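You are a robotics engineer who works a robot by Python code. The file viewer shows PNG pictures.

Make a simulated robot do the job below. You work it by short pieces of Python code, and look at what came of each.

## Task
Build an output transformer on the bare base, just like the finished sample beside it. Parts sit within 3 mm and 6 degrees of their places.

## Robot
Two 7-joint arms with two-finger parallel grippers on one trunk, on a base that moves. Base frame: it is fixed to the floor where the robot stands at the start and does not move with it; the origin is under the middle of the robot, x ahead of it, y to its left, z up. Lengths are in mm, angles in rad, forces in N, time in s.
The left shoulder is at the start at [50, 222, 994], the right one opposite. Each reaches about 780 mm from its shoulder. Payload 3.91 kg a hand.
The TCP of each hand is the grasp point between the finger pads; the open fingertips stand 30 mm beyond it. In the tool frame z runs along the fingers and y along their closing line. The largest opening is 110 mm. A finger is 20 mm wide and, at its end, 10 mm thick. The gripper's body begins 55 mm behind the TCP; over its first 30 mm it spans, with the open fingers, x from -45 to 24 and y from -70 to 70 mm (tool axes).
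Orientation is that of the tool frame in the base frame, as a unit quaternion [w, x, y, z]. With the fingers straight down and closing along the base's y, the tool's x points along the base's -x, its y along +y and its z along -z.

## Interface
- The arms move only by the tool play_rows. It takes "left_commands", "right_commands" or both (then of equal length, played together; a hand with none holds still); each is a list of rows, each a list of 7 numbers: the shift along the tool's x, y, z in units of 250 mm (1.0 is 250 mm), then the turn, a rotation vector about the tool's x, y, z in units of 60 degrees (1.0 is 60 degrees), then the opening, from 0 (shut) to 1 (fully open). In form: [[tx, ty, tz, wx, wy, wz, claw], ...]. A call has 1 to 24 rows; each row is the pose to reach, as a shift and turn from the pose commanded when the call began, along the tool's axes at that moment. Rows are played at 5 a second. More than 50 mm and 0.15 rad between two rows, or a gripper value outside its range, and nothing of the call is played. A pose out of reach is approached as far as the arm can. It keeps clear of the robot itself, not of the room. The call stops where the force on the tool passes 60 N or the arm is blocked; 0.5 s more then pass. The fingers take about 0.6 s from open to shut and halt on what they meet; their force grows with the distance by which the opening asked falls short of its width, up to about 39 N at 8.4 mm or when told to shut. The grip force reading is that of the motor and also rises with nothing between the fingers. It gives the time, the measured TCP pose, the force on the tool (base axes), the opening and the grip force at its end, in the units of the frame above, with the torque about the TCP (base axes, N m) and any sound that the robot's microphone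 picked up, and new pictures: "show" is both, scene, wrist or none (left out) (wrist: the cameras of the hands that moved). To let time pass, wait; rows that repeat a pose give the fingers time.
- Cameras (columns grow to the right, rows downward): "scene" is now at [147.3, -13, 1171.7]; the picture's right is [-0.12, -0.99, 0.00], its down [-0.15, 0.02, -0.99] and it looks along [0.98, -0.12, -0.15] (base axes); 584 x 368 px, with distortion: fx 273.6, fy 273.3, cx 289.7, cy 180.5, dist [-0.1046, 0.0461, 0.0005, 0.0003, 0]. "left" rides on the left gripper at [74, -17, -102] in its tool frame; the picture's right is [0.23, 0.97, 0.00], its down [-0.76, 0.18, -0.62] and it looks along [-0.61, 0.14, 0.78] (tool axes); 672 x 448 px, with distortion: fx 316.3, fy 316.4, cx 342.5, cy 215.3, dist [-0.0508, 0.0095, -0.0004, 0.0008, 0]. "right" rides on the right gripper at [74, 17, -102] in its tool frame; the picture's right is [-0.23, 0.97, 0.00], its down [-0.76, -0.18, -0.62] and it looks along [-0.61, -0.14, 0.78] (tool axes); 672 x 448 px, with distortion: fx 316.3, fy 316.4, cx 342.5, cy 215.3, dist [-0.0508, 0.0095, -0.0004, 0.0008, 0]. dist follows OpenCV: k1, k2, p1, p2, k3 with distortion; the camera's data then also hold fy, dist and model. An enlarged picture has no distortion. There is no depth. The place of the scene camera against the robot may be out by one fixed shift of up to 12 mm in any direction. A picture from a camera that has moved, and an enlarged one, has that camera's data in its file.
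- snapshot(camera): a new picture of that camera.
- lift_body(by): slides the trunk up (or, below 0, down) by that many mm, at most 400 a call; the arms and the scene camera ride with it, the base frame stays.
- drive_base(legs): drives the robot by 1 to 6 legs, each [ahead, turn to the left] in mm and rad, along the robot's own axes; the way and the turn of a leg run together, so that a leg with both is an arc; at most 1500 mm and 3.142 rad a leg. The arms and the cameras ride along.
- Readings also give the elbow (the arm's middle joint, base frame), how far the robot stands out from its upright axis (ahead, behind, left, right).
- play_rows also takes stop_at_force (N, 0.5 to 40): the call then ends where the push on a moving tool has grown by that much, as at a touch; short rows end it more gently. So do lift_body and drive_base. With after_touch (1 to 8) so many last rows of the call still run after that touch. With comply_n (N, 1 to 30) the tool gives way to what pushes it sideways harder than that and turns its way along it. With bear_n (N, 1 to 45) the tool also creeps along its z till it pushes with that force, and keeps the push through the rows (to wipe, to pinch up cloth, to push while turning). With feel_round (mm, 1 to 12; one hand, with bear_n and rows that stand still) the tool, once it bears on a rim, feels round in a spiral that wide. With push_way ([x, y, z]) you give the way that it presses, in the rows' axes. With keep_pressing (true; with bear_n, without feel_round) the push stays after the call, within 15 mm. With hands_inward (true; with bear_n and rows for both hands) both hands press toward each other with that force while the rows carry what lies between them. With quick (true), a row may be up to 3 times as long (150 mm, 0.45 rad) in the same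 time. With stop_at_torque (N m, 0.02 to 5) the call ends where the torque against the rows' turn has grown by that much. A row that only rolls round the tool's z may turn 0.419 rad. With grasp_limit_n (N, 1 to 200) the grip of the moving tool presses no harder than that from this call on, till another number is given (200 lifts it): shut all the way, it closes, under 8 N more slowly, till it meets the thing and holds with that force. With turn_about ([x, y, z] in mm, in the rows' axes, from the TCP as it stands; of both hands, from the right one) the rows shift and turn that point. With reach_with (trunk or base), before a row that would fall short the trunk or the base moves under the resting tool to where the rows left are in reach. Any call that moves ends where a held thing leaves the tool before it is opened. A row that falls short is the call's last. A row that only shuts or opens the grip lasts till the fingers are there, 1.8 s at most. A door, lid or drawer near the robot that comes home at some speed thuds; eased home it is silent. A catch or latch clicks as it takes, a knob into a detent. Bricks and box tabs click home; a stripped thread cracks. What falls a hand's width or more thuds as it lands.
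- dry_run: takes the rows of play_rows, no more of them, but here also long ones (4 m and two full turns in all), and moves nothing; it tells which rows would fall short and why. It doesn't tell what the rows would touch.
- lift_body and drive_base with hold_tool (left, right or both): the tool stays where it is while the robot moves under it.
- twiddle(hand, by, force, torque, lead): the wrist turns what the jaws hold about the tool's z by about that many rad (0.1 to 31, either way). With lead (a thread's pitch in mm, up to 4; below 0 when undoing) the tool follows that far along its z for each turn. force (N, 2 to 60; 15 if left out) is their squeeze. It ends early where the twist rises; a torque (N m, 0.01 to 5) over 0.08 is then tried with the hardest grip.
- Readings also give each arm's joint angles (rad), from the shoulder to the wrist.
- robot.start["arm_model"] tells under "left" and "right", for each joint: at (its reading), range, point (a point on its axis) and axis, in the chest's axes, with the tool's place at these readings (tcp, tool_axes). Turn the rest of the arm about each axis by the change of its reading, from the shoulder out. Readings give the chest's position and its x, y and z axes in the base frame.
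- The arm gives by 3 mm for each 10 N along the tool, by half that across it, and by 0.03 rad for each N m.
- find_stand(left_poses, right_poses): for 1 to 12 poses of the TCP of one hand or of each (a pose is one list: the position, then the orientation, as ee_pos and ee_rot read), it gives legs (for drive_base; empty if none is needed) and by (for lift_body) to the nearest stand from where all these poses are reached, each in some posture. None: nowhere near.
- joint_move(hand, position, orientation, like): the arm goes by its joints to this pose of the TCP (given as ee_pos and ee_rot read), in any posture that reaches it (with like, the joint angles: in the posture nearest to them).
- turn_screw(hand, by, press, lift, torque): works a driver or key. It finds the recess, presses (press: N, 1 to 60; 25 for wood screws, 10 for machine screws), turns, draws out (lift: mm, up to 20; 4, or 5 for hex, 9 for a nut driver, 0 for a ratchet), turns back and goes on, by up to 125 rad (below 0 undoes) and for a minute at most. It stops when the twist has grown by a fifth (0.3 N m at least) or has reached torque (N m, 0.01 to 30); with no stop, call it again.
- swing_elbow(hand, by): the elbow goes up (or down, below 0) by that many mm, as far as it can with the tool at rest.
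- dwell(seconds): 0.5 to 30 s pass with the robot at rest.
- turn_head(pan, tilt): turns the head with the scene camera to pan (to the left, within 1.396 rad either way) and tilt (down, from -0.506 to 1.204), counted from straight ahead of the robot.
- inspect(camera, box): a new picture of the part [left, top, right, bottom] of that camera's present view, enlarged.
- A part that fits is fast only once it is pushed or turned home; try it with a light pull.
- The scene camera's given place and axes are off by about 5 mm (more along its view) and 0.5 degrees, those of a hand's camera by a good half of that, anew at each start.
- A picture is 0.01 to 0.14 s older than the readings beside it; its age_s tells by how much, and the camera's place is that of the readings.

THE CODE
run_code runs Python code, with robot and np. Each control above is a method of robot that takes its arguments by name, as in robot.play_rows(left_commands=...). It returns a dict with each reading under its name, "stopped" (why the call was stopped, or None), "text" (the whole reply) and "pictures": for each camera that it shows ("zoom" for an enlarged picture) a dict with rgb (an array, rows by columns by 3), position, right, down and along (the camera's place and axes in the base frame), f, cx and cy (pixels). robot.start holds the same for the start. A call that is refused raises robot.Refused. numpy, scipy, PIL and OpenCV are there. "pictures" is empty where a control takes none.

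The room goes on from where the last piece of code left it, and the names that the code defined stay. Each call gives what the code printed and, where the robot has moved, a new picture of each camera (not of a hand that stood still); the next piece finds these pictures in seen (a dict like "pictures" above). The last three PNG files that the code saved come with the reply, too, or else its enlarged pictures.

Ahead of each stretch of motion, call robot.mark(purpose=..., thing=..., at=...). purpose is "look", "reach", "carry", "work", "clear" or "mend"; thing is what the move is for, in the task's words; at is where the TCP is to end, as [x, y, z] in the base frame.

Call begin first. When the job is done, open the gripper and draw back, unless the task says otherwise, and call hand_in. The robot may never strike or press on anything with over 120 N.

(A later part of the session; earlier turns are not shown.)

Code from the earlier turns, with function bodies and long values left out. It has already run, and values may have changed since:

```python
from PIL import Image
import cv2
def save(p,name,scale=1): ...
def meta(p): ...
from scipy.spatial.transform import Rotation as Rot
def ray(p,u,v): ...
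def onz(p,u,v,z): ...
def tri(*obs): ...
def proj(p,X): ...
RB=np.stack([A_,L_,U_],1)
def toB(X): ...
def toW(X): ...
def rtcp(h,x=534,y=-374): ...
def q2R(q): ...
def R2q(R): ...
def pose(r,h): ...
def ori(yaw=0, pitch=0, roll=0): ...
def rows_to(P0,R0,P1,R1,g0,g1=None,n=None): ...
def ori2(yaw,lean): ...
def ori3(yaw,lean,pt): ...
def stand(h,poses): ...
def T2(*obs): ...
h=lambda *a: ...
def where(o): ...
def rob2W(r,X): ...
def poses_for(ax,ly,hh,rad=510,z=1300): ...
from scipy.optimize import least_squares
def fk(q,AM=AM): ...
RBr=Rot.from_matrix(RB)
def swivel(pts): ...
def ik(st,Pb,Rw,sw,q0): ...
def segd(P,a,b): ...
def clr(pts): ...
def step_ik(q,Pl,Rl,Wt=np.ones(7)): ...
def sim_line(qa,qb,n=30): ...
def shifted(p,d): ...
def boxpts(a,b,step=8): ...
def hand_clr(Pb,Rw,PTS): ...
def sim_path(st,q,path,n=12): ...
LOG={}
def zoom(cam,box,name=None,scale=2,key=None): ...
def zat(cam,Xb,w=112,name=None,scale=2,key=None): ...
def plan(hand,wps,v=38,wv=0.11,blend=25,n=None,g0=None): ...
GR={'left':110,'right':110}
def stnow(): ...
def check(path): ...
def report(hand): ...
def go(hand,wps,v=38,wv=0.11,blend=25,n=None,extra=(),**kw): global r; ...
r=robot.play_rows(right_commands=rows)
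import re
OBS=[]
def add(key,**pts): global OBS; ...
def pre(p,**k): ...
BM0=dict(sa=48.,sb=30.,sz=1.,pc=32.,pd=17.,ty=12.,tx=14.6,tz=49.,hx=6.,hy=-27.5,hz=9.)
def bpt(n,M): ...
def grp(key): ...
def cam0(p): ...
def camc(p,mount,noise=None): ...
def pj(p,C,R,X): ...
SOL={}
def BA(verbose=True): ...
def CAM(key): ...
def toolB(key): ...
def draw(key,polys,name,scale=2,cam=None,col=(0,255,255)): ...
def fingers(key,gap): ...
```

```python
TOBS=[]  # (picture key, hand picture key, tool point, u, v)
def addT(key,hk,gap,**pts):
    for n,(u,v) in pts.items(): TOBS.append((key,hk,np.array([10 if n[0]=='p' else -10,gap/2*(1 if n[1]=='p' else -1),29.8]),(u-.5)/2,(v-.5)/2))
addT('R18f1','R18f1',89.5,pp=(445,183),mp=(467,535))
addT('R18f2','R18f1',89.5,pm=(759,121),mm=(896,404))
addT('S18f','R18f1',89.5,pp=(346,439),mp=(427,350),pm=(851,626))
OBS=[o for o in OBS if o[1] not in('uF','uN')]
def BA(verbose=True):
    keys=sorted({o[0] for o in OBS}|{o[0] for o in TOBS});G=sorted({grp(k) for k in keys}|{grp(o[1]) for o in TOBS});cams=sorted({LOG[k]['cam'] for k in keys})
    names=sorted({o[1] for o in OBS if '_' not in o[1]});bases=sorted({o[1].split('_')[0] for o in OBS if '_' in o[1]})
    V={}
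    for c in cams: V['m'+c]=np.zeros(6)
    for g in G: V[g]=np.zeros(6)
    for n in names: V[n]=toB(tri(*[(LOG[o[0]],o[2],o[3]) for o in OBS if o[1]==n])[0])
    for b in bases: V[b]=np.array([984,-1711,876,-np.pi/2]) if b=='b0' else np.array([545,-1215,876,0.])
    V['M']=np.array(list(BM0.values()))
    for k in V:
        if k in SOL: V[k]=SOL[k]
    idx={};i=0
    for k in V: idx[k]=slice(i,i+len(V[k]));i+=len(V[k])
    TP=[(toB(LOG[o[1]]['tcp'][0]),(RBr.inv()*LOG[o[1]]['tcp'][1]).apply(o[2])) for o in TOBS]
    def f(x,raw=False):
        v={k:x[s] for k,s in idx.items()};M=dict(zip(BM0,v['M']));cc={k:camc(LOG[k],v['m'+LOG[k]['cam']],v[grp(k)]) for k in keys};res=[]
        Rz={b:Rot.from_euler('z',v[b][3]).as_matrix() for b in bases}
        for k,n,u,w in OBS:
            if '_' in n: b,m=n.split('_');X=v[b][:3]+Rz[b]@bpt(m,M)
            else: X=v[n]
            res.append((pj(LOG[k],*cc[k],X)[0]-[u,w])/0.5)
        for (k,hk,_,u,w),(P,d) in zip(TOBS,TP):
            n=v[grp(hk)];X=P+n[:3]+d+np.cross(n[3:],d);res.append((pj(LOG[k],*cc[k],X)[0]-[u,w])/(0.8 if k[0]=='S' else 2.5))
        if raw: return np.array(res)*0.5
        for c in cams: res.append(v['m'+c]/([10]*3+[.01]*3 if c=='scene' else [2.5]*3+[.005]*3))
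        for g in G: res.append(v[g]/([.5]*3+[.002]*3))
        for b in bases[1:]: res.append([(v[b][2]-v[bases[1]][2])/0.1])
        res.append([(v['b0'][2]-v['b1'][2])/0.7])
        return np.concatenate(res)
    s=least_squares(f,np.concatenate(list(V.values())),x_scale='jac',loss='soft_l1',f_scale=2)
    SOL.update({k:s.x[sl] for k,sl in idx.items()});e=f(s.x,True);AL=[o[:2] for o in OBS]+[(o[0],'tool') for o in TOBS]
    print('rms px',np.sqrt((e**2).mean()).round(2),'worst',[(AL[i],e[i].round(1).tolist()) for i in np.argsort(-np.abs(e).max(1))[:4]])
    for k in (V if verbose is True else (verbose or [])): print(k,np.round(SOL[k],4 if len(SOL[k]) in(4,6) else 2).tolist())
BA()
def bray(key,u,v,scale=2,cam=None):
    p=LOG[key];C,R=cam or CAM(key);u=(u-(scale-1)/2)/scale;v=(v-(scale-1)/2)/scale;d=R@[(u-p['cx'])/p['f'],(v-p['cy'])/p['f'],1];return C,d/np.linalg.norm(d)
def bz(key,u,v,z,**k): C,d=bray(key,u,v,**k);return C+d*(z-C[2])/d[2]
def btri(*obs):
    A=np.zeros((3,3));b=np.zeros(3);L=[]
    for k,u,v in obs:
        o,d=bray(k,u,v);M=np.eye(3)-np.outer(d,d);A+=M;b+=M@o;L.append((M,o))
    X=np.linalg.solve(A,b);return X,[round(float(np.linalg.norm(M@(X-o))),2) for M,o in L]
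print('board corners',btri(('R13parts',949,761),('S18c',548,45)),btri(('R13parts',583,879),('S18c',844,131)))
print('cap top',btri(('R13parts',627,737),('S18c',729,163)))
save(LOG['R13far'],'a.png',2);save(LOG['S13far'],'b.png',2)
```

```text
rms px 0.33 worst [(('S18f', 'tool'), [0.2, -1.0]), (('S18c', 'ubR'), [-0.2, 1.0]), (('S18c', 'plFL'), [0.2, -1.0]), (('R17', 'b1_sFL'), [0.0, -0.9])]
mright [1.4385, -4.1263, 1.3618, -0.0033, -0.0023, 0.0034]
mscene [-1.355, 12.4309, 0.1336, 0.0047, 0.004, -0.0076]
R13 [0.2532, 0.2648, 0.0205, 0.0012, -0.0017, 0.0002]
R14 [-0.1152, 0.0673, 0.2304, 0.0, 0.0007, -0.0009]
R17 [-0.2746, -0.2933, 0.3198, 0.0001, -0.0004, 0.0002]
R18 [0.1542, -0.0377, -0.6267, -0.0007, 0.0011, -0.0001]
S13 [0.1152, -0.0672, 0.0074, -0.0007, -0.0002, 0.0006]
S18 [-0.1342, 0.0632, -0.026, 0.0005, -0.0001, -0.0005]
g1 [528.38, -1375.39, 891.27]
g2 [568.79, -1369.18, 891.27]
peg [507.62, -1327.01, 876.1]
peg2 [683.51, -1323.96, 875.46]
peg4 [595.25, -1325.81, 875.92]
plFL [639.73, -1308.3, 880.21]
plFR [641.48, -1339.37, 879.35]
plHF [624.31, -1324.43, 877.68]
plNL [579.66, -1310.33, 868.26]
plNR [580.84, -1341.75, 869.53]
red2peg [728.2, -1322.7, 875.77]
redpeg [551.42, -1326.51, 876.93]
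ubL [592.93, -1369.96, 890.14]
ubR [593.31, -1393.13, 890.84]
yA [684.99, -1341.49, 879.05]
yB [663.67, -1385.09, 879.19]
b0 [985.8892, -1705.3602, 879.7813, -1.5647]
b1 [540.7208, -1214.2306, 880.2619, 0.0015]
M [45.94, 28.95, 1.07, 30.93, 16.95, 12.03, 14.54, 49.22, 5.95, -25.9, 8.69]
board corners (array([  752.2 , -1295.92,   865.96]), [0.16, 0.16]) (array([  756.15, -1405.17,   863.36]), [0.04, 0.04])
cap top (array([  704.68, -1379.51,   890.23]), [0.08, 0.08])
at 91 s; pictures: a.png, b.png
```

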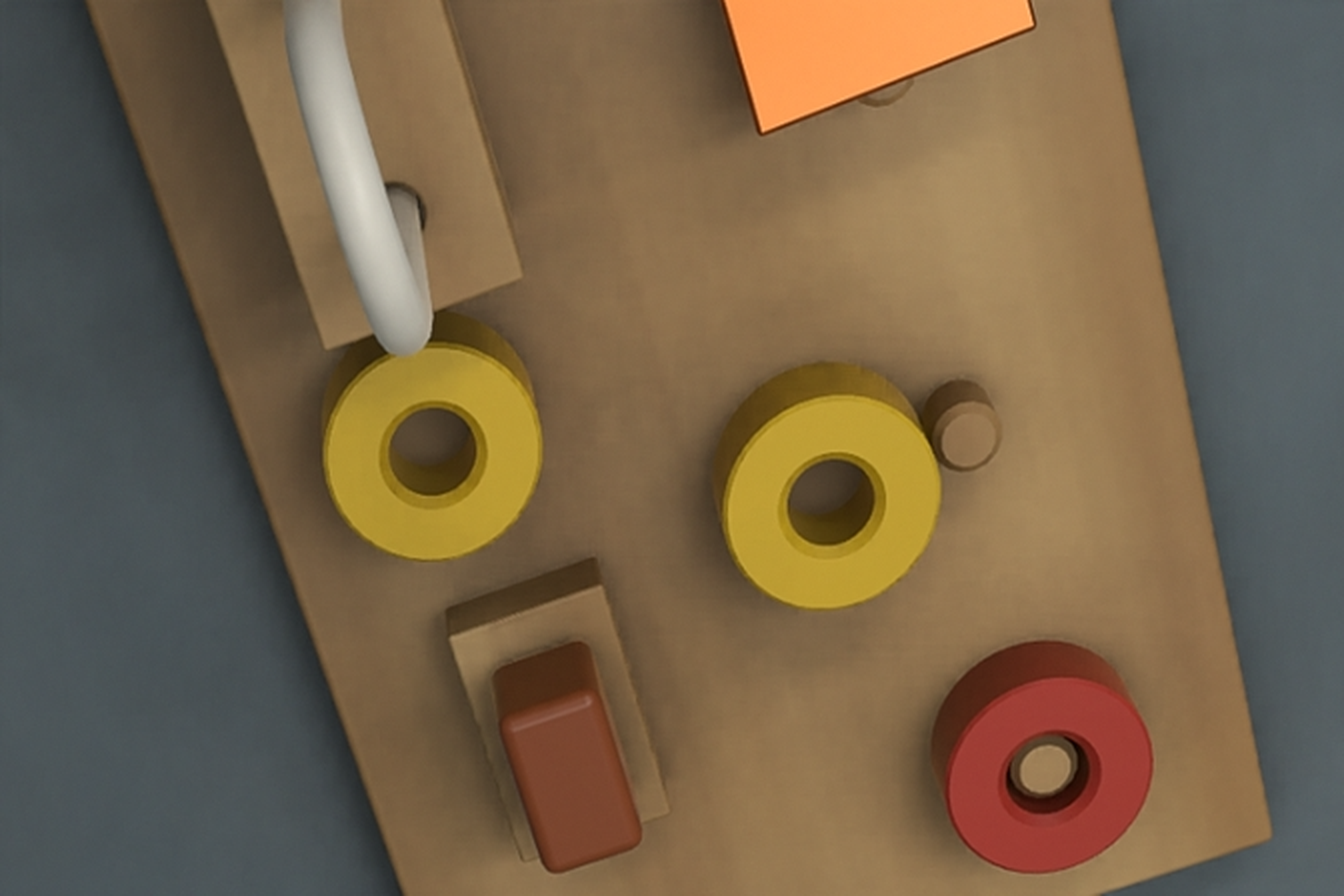

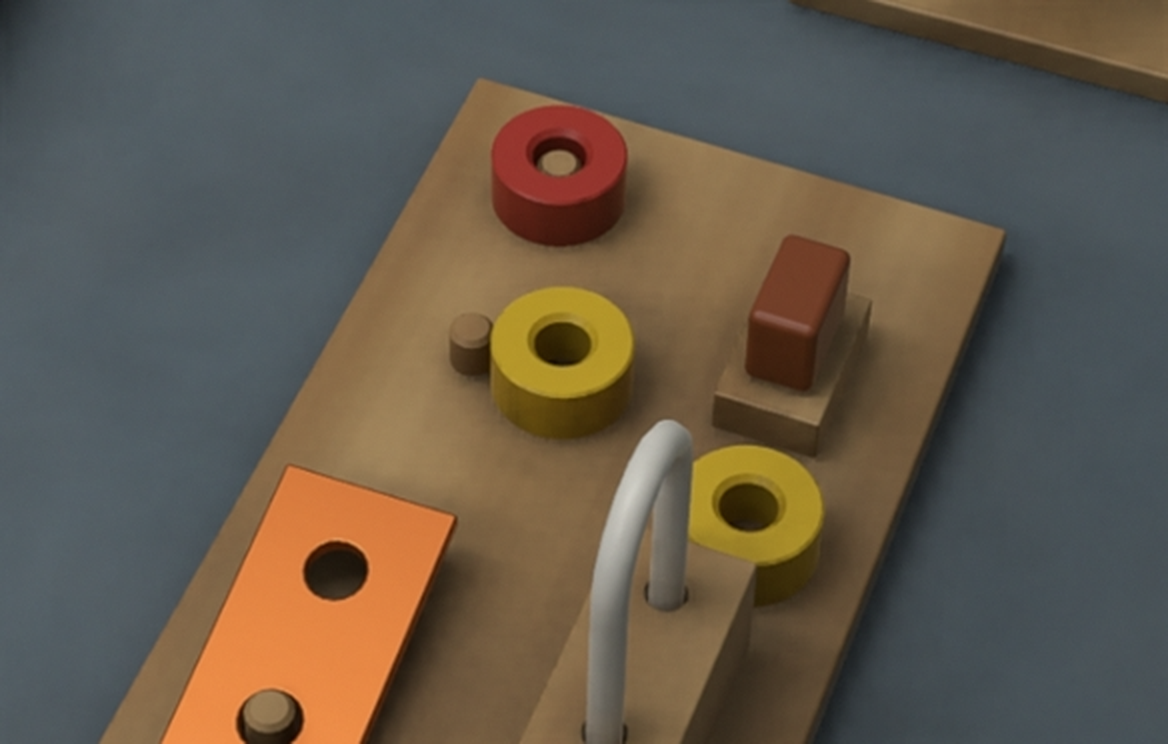

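```python
def circ(c,rad,n=48,R=None):
    t=np.linspace(0,2*np.pi,n+1);X=np.stack([rad*np.cos(t),rad*np.sin(t),0*t],1)
    return (X if R is None else R.apply(X))+np.array(c,float)
def Uline(c,ztop,yaw=0.03,zb=890):
    t=np.linspace(0,np.pi,20);zc=ztop-3-14.5;X=np.r_[[[14.5,0,zb]],np.stack([14.5*np.cos(t),0*t,zc+14.5*np.sin(t)],1),[[-14.5,0,zb]]]
    return Rot.from_euler('z',yaw).apply(X)+[c[0],c[1],0]
for zt in (938,941,944,947,950):
    uv=pj(LOG['S13far'],*CAM('S13far'),Uline((618.8,-1380.8),zt))*2+.5; uv2=pj(LOG['R13far'],*CAM('R13far'),Uline((618.8,-1380.8),zt))*2+.5
    print(zt,uv[uv[:,1].argmin()],'want 441',uv2[uv2[:,1].argmax()],'want 329')
add('R13far',yA=(832,503),yB=(433,453),peg2=(966,437),red2peg=(1044,768))
add('S13far',yA=(563,339),yB=(749,503),peg2=(471,330),red2peg=(559,162),plFL=(287,465),plFR=(457,515),plHF=(336,570),peg4=(269,711))
BA(['yA','yB'])
T=np.r_[SOL['yB'][:2],950]
robot.mark(purpose="reach", thing="first yellow ring", at=list(toW(np.r_[T[:2],898.5])))
go('right',[((650,-1330,995),ori(),50),(T+[0,0,30],ori(),38),(T,ori(),38)],v=30,blend=15)
zoom('right',[225,70,465,230],key='R19');zat('scene',SOL['yB'],97,key='S19')
for k,n in(('R19','a.png'),('S19','b.png')): draw(k,[circ(SOL[y],13.5) for y in('yA','yB')]+fingers('R19',r['right_finger_gap']),n)
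```

```text
938 [662.3  457.19] want 441 [406.94 305.79] want 329
941 [663.   445.32] want 441 [408.13 315.  ] want 329
944 [663.7  433.36] want 441 [409.33 324.33] want 329
947 [664.4  421.29] want 441 [410.54 333.77] want 329
950 [665.12 409.12] want 441 [411.78 343.33] want 329
rms px 0.35 worst [(('S18c', 'ubR'), [-0.2, 1.0]), (('S18f', 'tool'), [0.2, -1.0]), (('R18f2', 'tool'), [0.9, 0.4]), (('R17', 'b1_sFL'), [0.0, -0.9])]
yA [685.05, -1341.56, 879.22]
yB [664.02, -1385.15, 878.69]
right stop: None | P [  662.96 -1385.34   949.3 ] yaw,pitch,roll [-0.004, 0.001, -0.003] | F [ 0.8  0.1 -0.6] T [-0.01  0.01 -0.02] | gap 39.0 0.1 | q [1.597, 1.051, -1.929, 2.014, -1.705, 1.264, -1.22] t 93.6
at 94 s; pictures: scene, right, a.png, b.png
```

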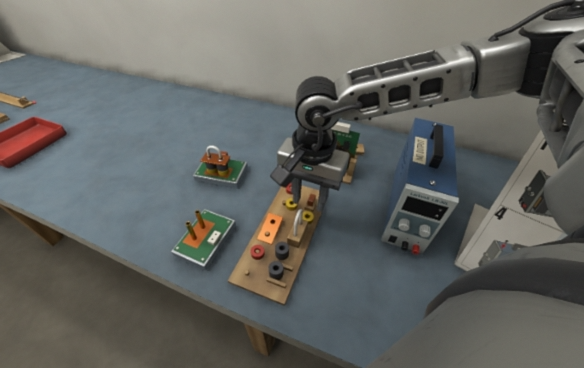

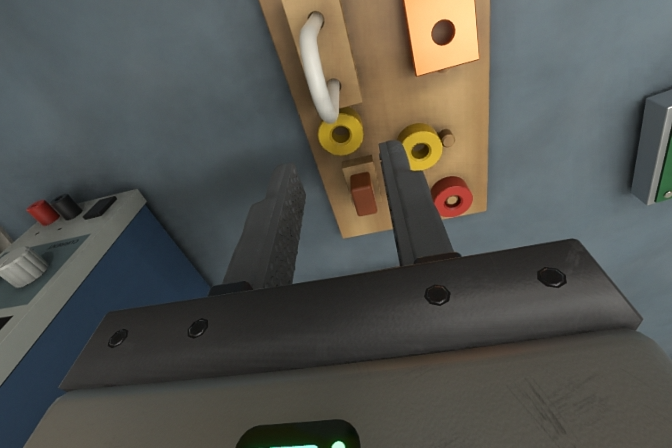

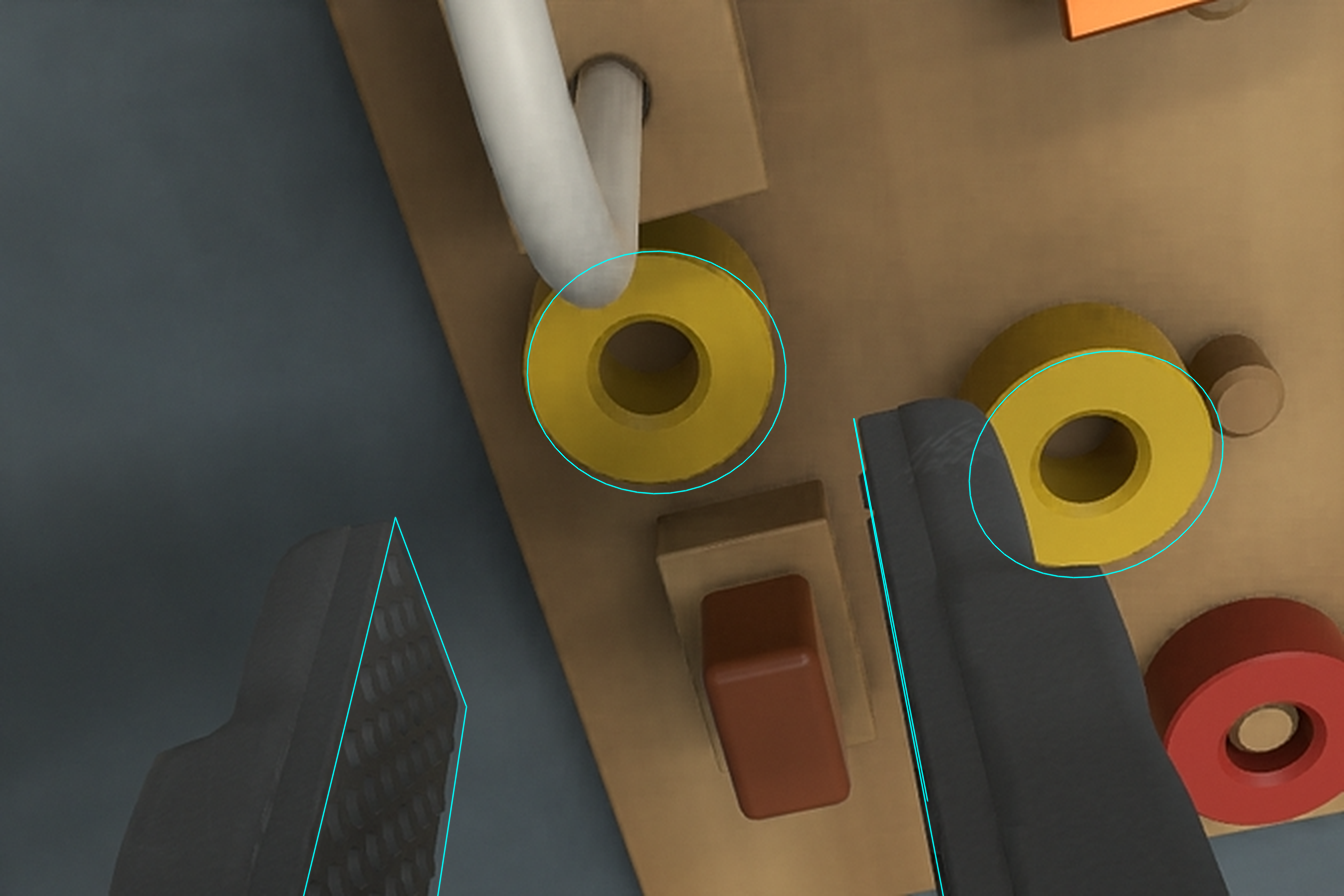

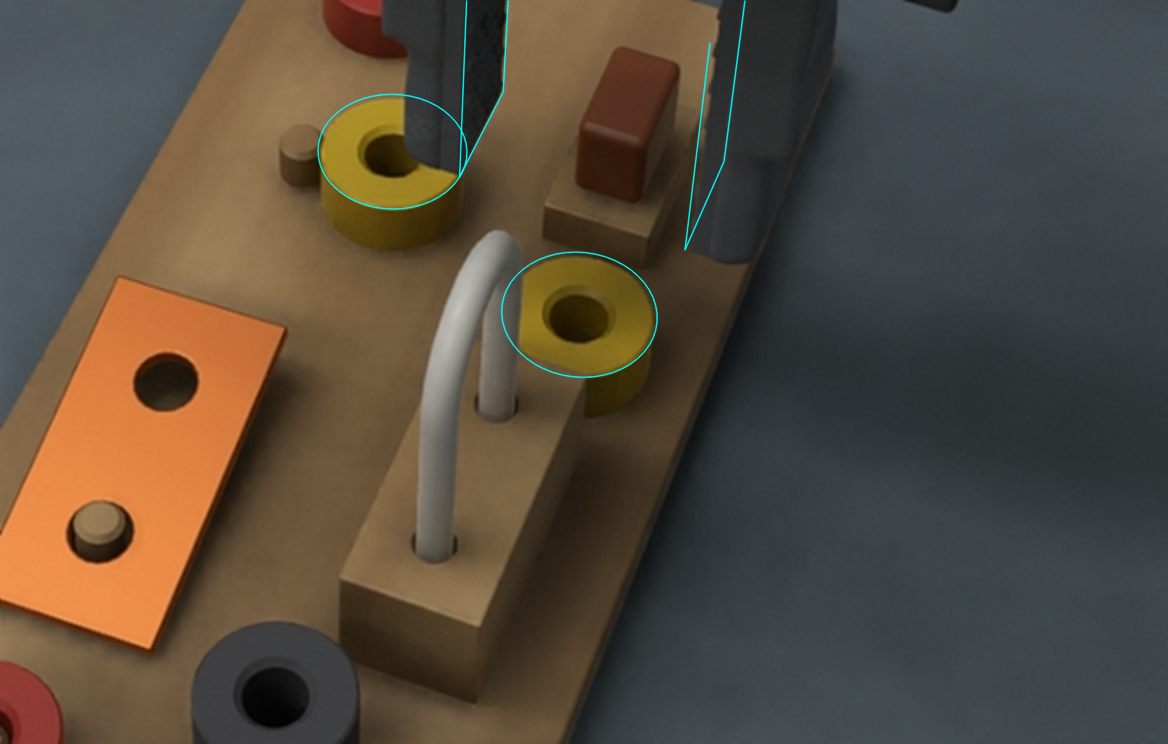

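```python
zoom('right',[250,0,490,160],key='R19u')
add('R19',yB=(649,371),yA=(1091,463),peg2=(1247,403),red2peg=(1267,729))
yB=bz('R19',649,371,879);print(yB)
go('right',[(np.r_[yB[:2],899],ori(),38)],v=18,extra=(10,),grasp_limit_n=20)
zoom('right',[225,70,465,230],key='R20')
def tube(n,b='b1'):
    M=dict(zip(BM0,SOL['M']));return SOL[b][:3]+Rot.from_euler('z',SOL[b][3]).apply(bpt(n,M))
print(tube('tR'),tube('tL'))
assert 22<r['right_finger_gap']<27.5
Pgr=toB(r['right_ee_pos']);t=tube('tR')
robot.mark(purpose="carry", thing="first yellow ring", at=list(toW([t[0],t[1],912.5])))
go('right',[(Pgr+[0,0,45],ori(),10),(Pgr+[0,55,80],ori(),10),((t[0]+5,t[1]-8,985),ori(),10),((t[0],t[1],968),ori(),10)],v=28,blend=10)
zoom('right',[170,0,530,240],key='R21');zat('scene',t,97,key='S21')
save(LOG['R20'],'c.png',2);save(LOG['R21'],'a.png',2);save(LOG['S21'],'b.png',2)
```

```text
[  662.98 -1385.66   879.  ]
right stop: None | P [  663.19 -1386.52   899.8 ] yaw,pitch,roll [0.001, -0.0, 0.0] | F [-0.3  0.4 -0.5] T [ 0.01 -0.03  0.02] | gap 25.1 17.8 | q [1.482, 1.005, -1.963, 1.944, -1.799, 1.157, -1.211] t 95.8
[  555.27 -1202.21   929.47] [  526.18 -1202.23   929.47]
right stop: None | P [  555.65 -1200.95   968.4 ] yaw,pitch,roll [0.001, 0.001, -0.003] | F [-0.5  0.9 -0.4] T [-0.01  0.01  0.  ] | gap 25.1 18.2 | q [1.566, 0.349, -1.81, 1.504, -1.559, 1.332, -1.052] t 98.7
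at 99 s; pictures: scene, right, c.png, a.png, b.png
```

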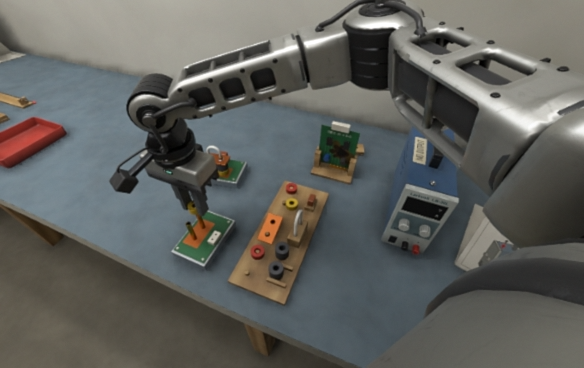

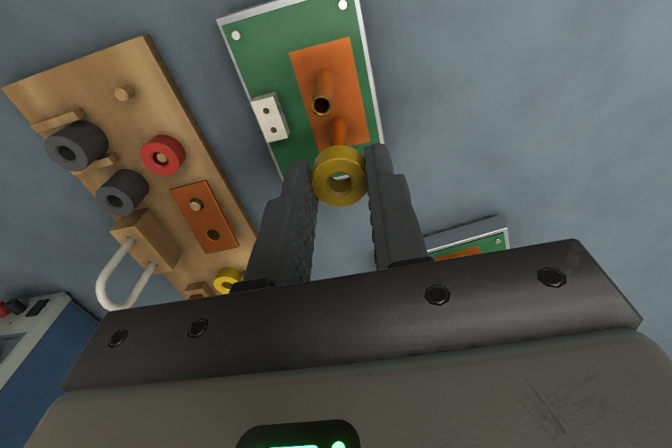

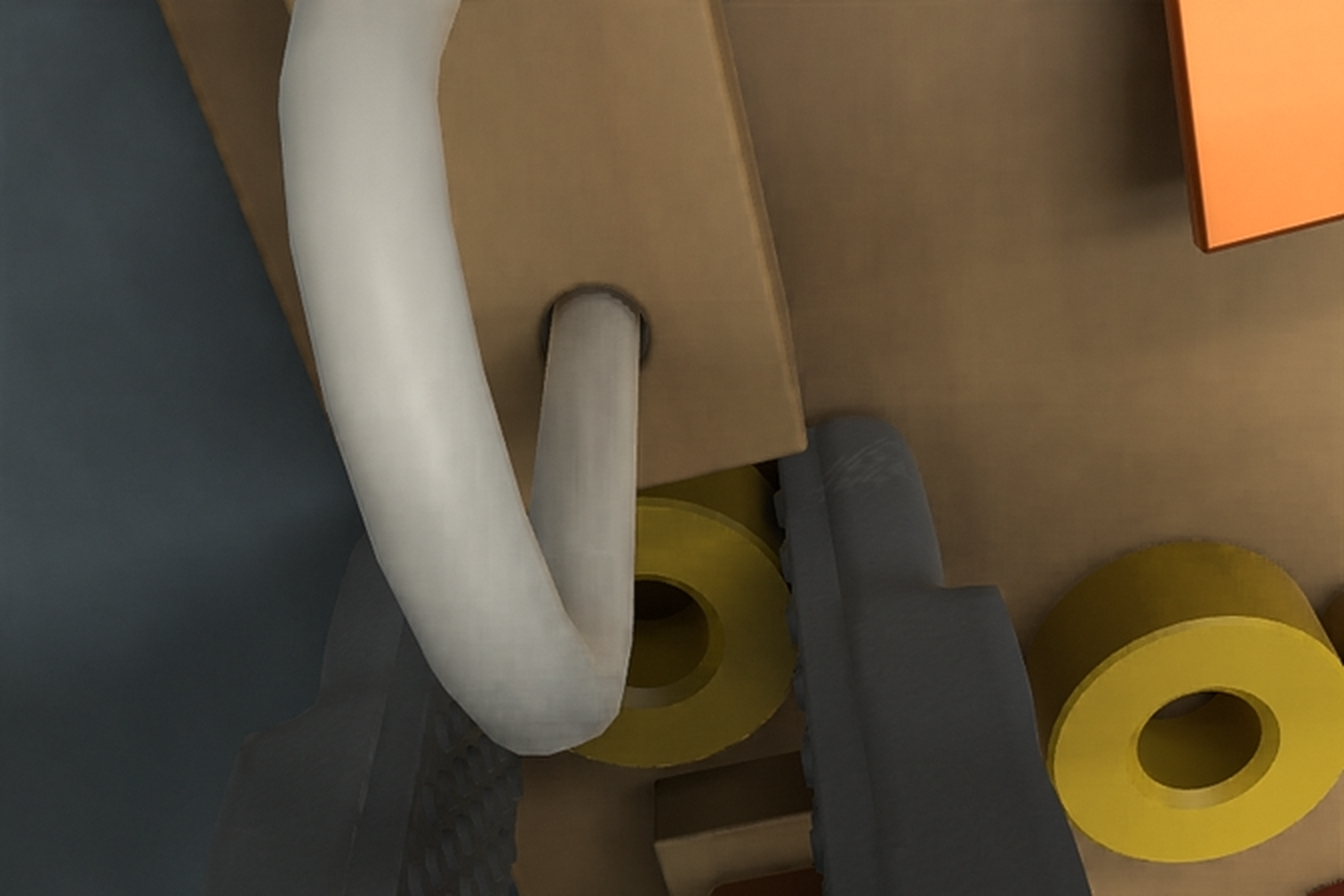

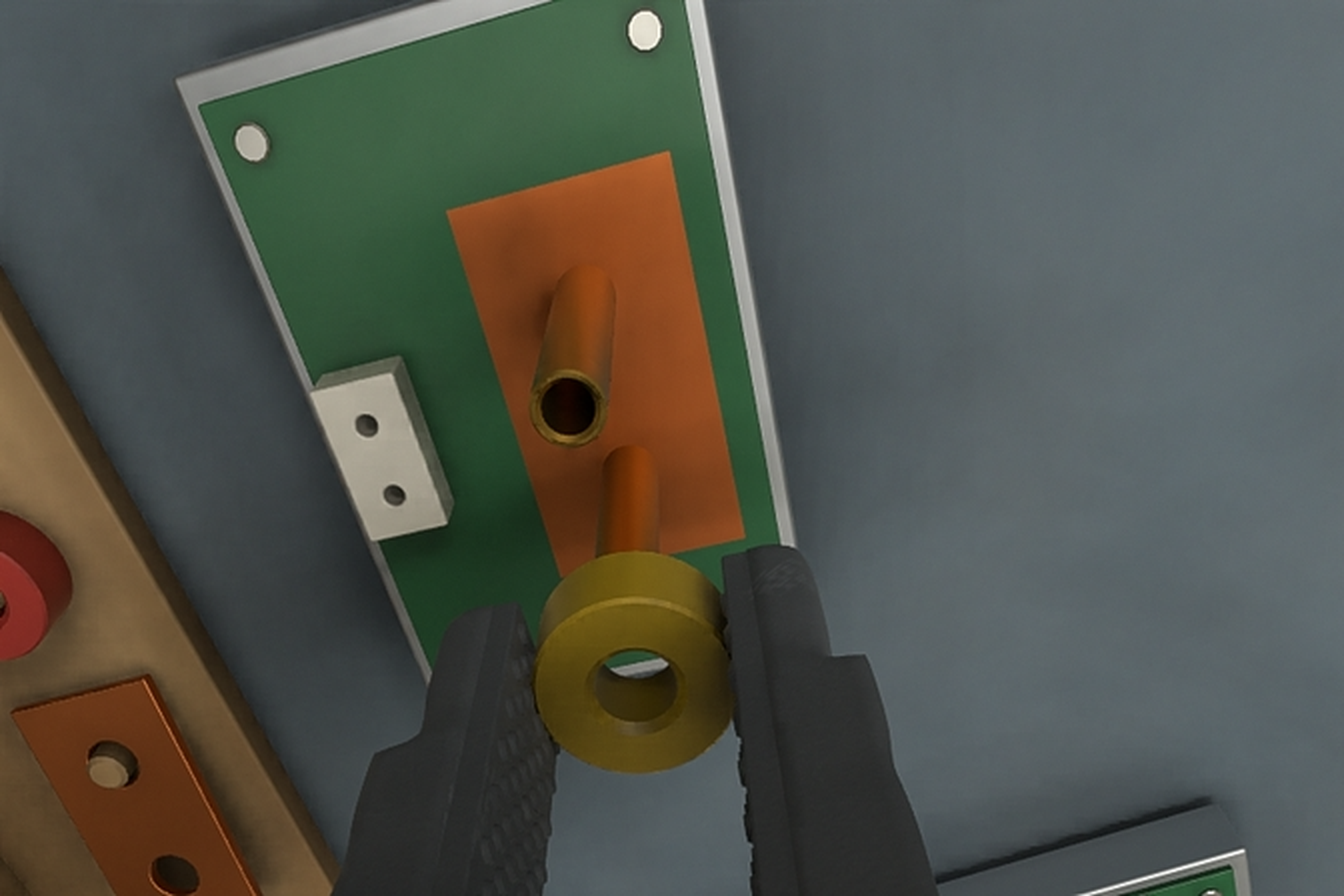

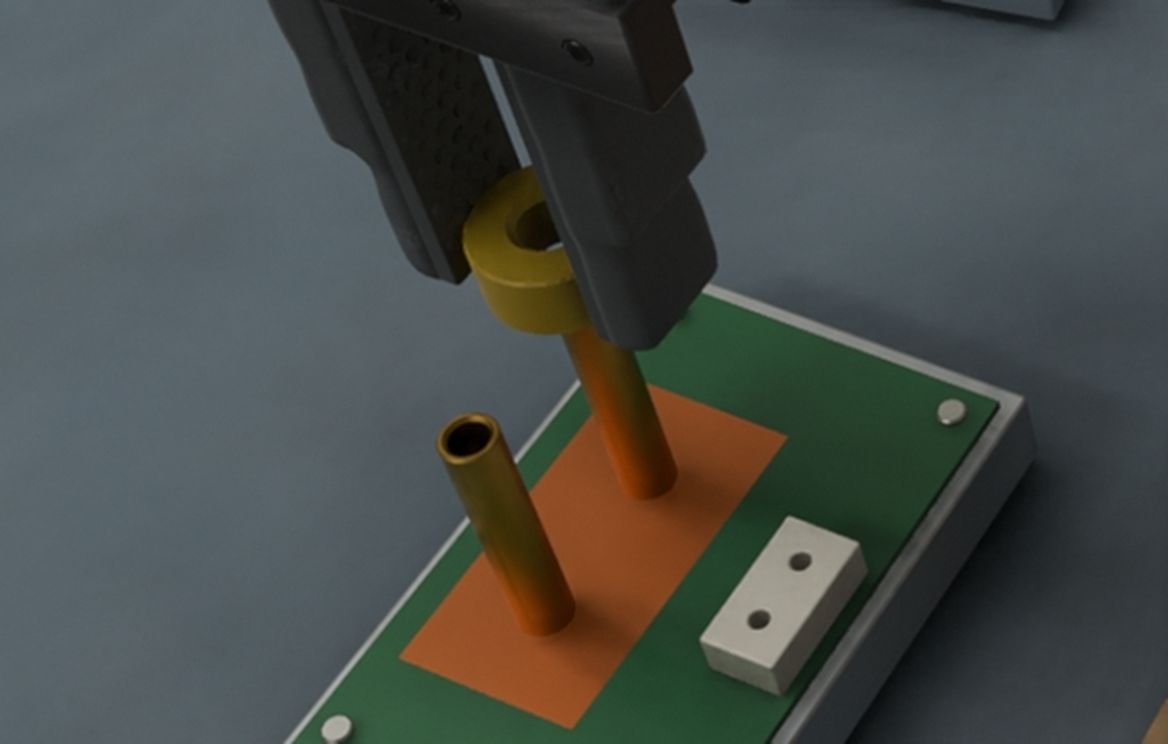

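```python
def localize(key,b='b1',sig=(1.0,.003),**pts):
    add(key,**pre(b,**pts));p=LOG[key];m=SOL.get('m'+p['cam'],np.zeros(6))
    X=np.array([tube(n,b) for n in pts]);U=(np.array(list(pts.values()))-.5)/2
    s=least_squares(lambda n:np.r_[((pj(p,*camc(p,m,n),X)-U)/.4).ravel(),n/([sig[0]]*3+[sig[1]]*3)],np.zeros(6),x_scale='jac')
    SOL[grp(key)]=s.x;print(key,'pose corr',s.x.round(4).tolist(),'max res px',(np.abs(s.fun[:-6]).max()*.4).round(2))
localize('R21',sFL=(251,143),sBL=(645,30),pFL=(446,211),pBL=(669,151),pBR=(746,538),hL=(366,425),hR=(394,495),tL=(568,408))
localize('S21',tL=(468,438),hL=(759,619),hR=(800,561),sFR=(951,411),pBL=(400,658),pFL=(572,729),pFR=(788,436))
ztop=879+(968.4-899.8)+SOL['R21'][2]
c=bz('R21',636,689,ztop);print(c,c-tube('tR'))
for k,n in(('R21','a.png'),('S21','b.png')): draw(k,[circ(c-[0,0,.5],13),circ(c-[0,0,11.5],13),circ(c,6.5),circ(tube('tL'),4.5),circ(tube('tR'),4.5)],n)
```

```text
R21 pose corr [0.994, -0.4386, 0.9135, 0.0002, 0.0029, -0.0011] max res px 0.46
S21 pose corr [0.1214, -0.5788, -0.1342, 0.001, -0.0002, 0.0004] max res px 0.44
[  555.41 -1200.6    948.51] [ 0.13  1.61 19.05]
at 99 s; pictures: a.png, b.png
```

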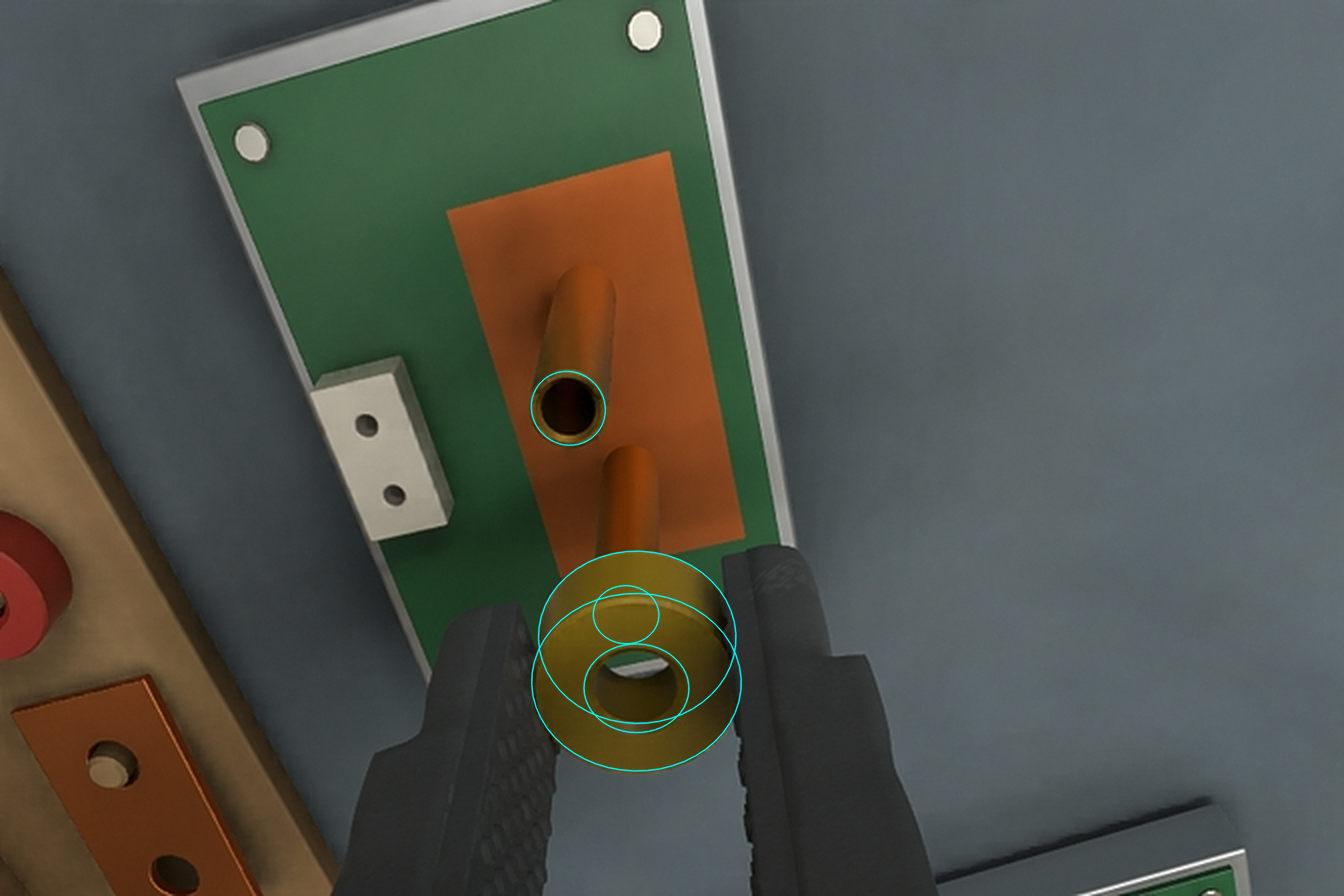

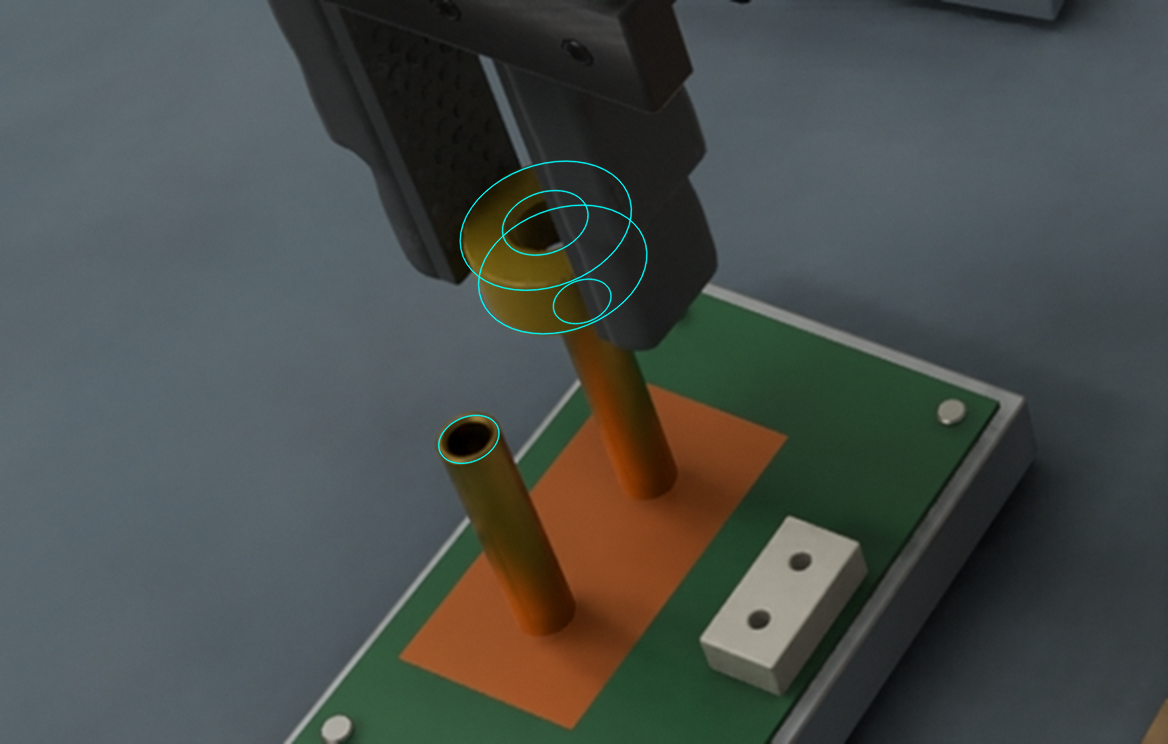

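```python
def rel(hand,steps,g=None,R=None,**kw):
    P,R0=pose(r,hand);P=toB(P);g=GR[hand] if g is None else g
    return go(hand,[(P+np.array(s,float),R0 if R is None else R,g) for s in steps],**kw)
rel('right',[(-0.1,-1.6,-3),(-0.1,-1.6,-56)],v=5,blend=0.8,stop_at_force=6)
zoom('right',[170,0,530,240],'a.png',key='R22');zat('scene',t,97,'b.png',key='S22');
```

```text
right stop: None | P [  554.32 -1202.02   913.5 ] yaw,pitch,roll [0.001, -0.0, 0.0] | F [ 0.1  0.4 -1. ] T [0.   0.03 0.01] | gap 25.1 18.2 | q [1.466, 0.325, -1.857, 1.445, -1.634, 1.243, -1.061] t 101.8
at 102 s; pictures: scene, right, a.png, b.png
```

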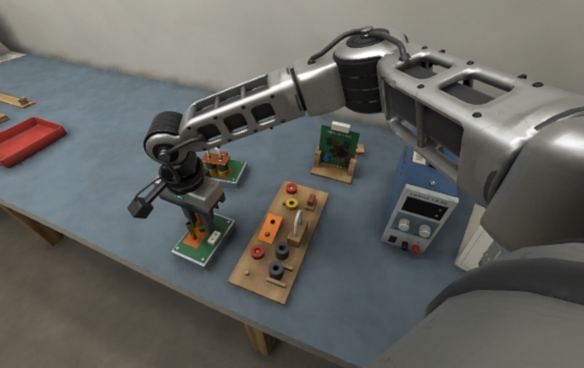

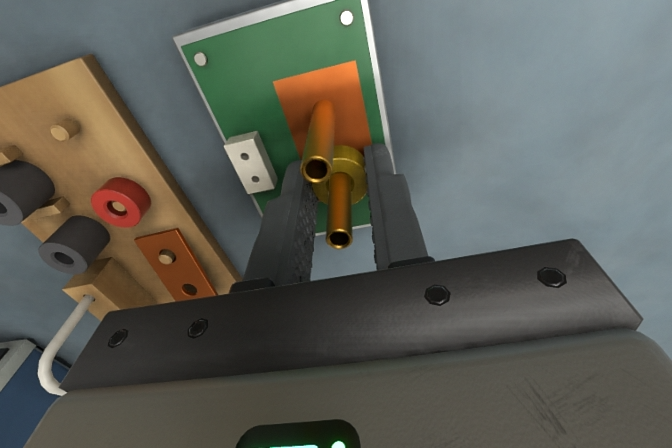

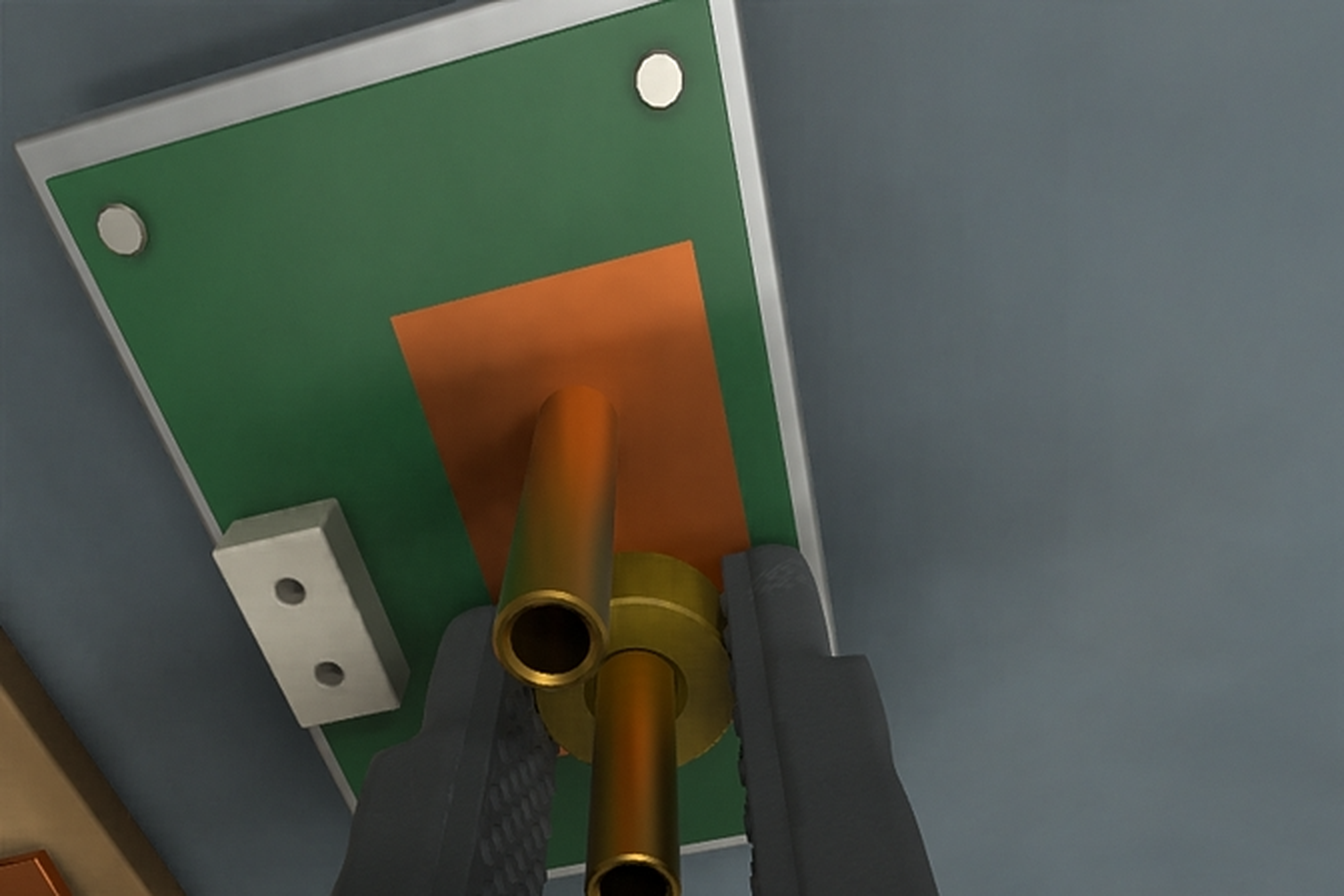

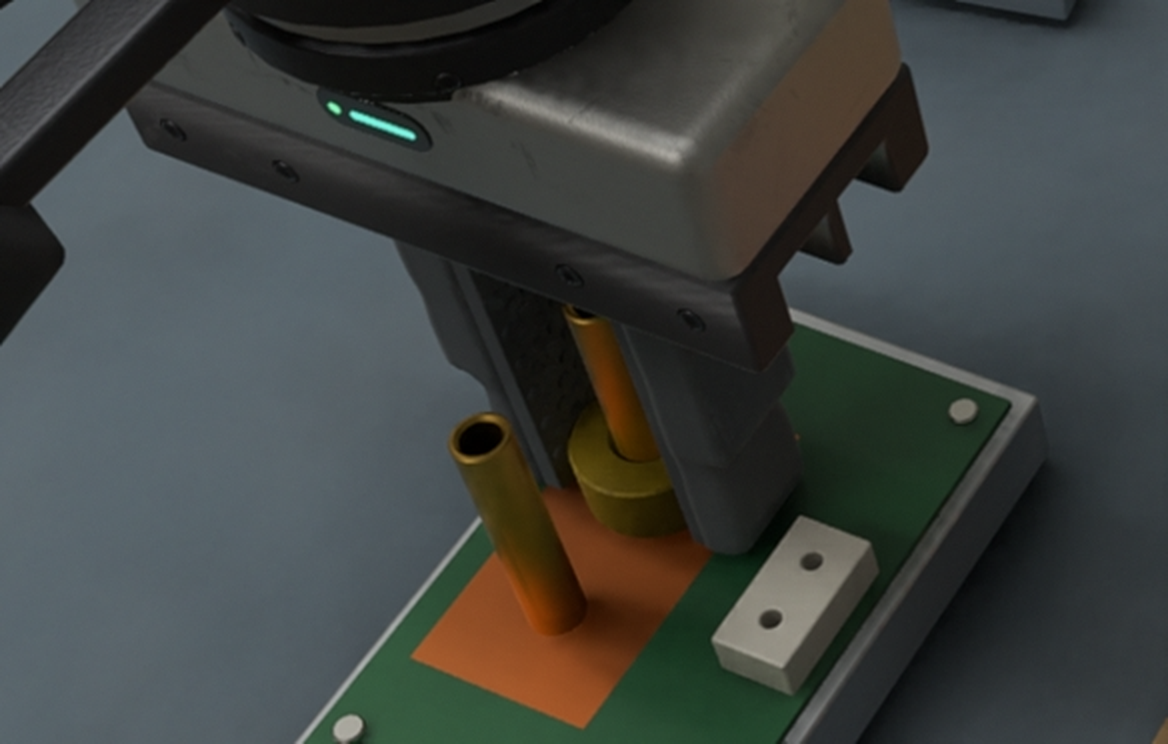

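```python
def release_go(hand,g,wps,**kw):
    """open in place for one row, then leave along wps in the same call"""
    global r
    pk={k:kw.pop(k) for k in('v','wv','blend','n') if k in kw}
    rows,path=plan(hand,wps,g0=g,**pk);rows=[[0,0,0,0,0,0,g/110]]+rows;assert len(rows)<=24,len(rows)
    t=robot.dry_run(**{hand+'_commands':rows})['text']
    if not t.startswith('every'): print('NOT PLAYED:',t);return False
    r=robot.play_rows(**{hand+'_commands':rows},**kw);GR[hand]=rows[-1][6]*110;report(hand);return True
P=toB(r['right_ee_pos']);RA=ori(-1.13)
yA=bz('R19',1091,463,879);print(yA)
robot.mark(purpose="clear", thing="first yellow ring", at=list(toW(P+[0,0,55])))
release_go('right',33,[(P+[0,0,55],ori(),33)],v=28,n=3)
robot.mark(purpose="reach", thing="second yellow ring", at=list(toW(np.r_[yA[:2],899])))
go('right',[((600,-1245,980),ori(-0.4),33),(np.r_[yA[:2]+[-3,3],960],RA,33),(np.r_[yA[:2],930],RA,33)],v=30,wv=0.12,blend=12)
zoom('right',[205,60,505,260],key='R23');zat('scene',yA,97,key='S23')
for k,n in(('R23','a.png'),('S23','b.png')): draw(k,[circ(yA,13)]+[f-[0,0,31] for f in fingers('R23',r['right_finger_gap'])],n)
zat('scene',t-[0,0,25],97,'c.png',key='S23b');
```

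```text
[  684.36 -1341.86   879.  ]
right stop: None | P [  554.44 -1203.4    967.9 ] yaw,pitch,roll [0.001, -0.0, 0.0] | F [-0.1  0.4 -0.2] T [-0.01  0.01  0.01] | gap 32.3 0.0 | q [1.569, 0.353, -1.822, 1.513, -1.559, 1.318, -1.047] t 103.4
right stop: None | P [  684.32 -1343.15   929.5 ] yaw,pitch,roll [-1.133, -0.006, -0.001] | F [ 0.7 -1.1 -0.1] T [ 0.03 -0.    0.01] | gap 32.3 0.2 | q [1.536, 0.909, -1.915, 1.785, -1.672, 1.21, -0.173] t 106.3
at 106 s; pictures: scene, right, a.png, b.png, c.png
```

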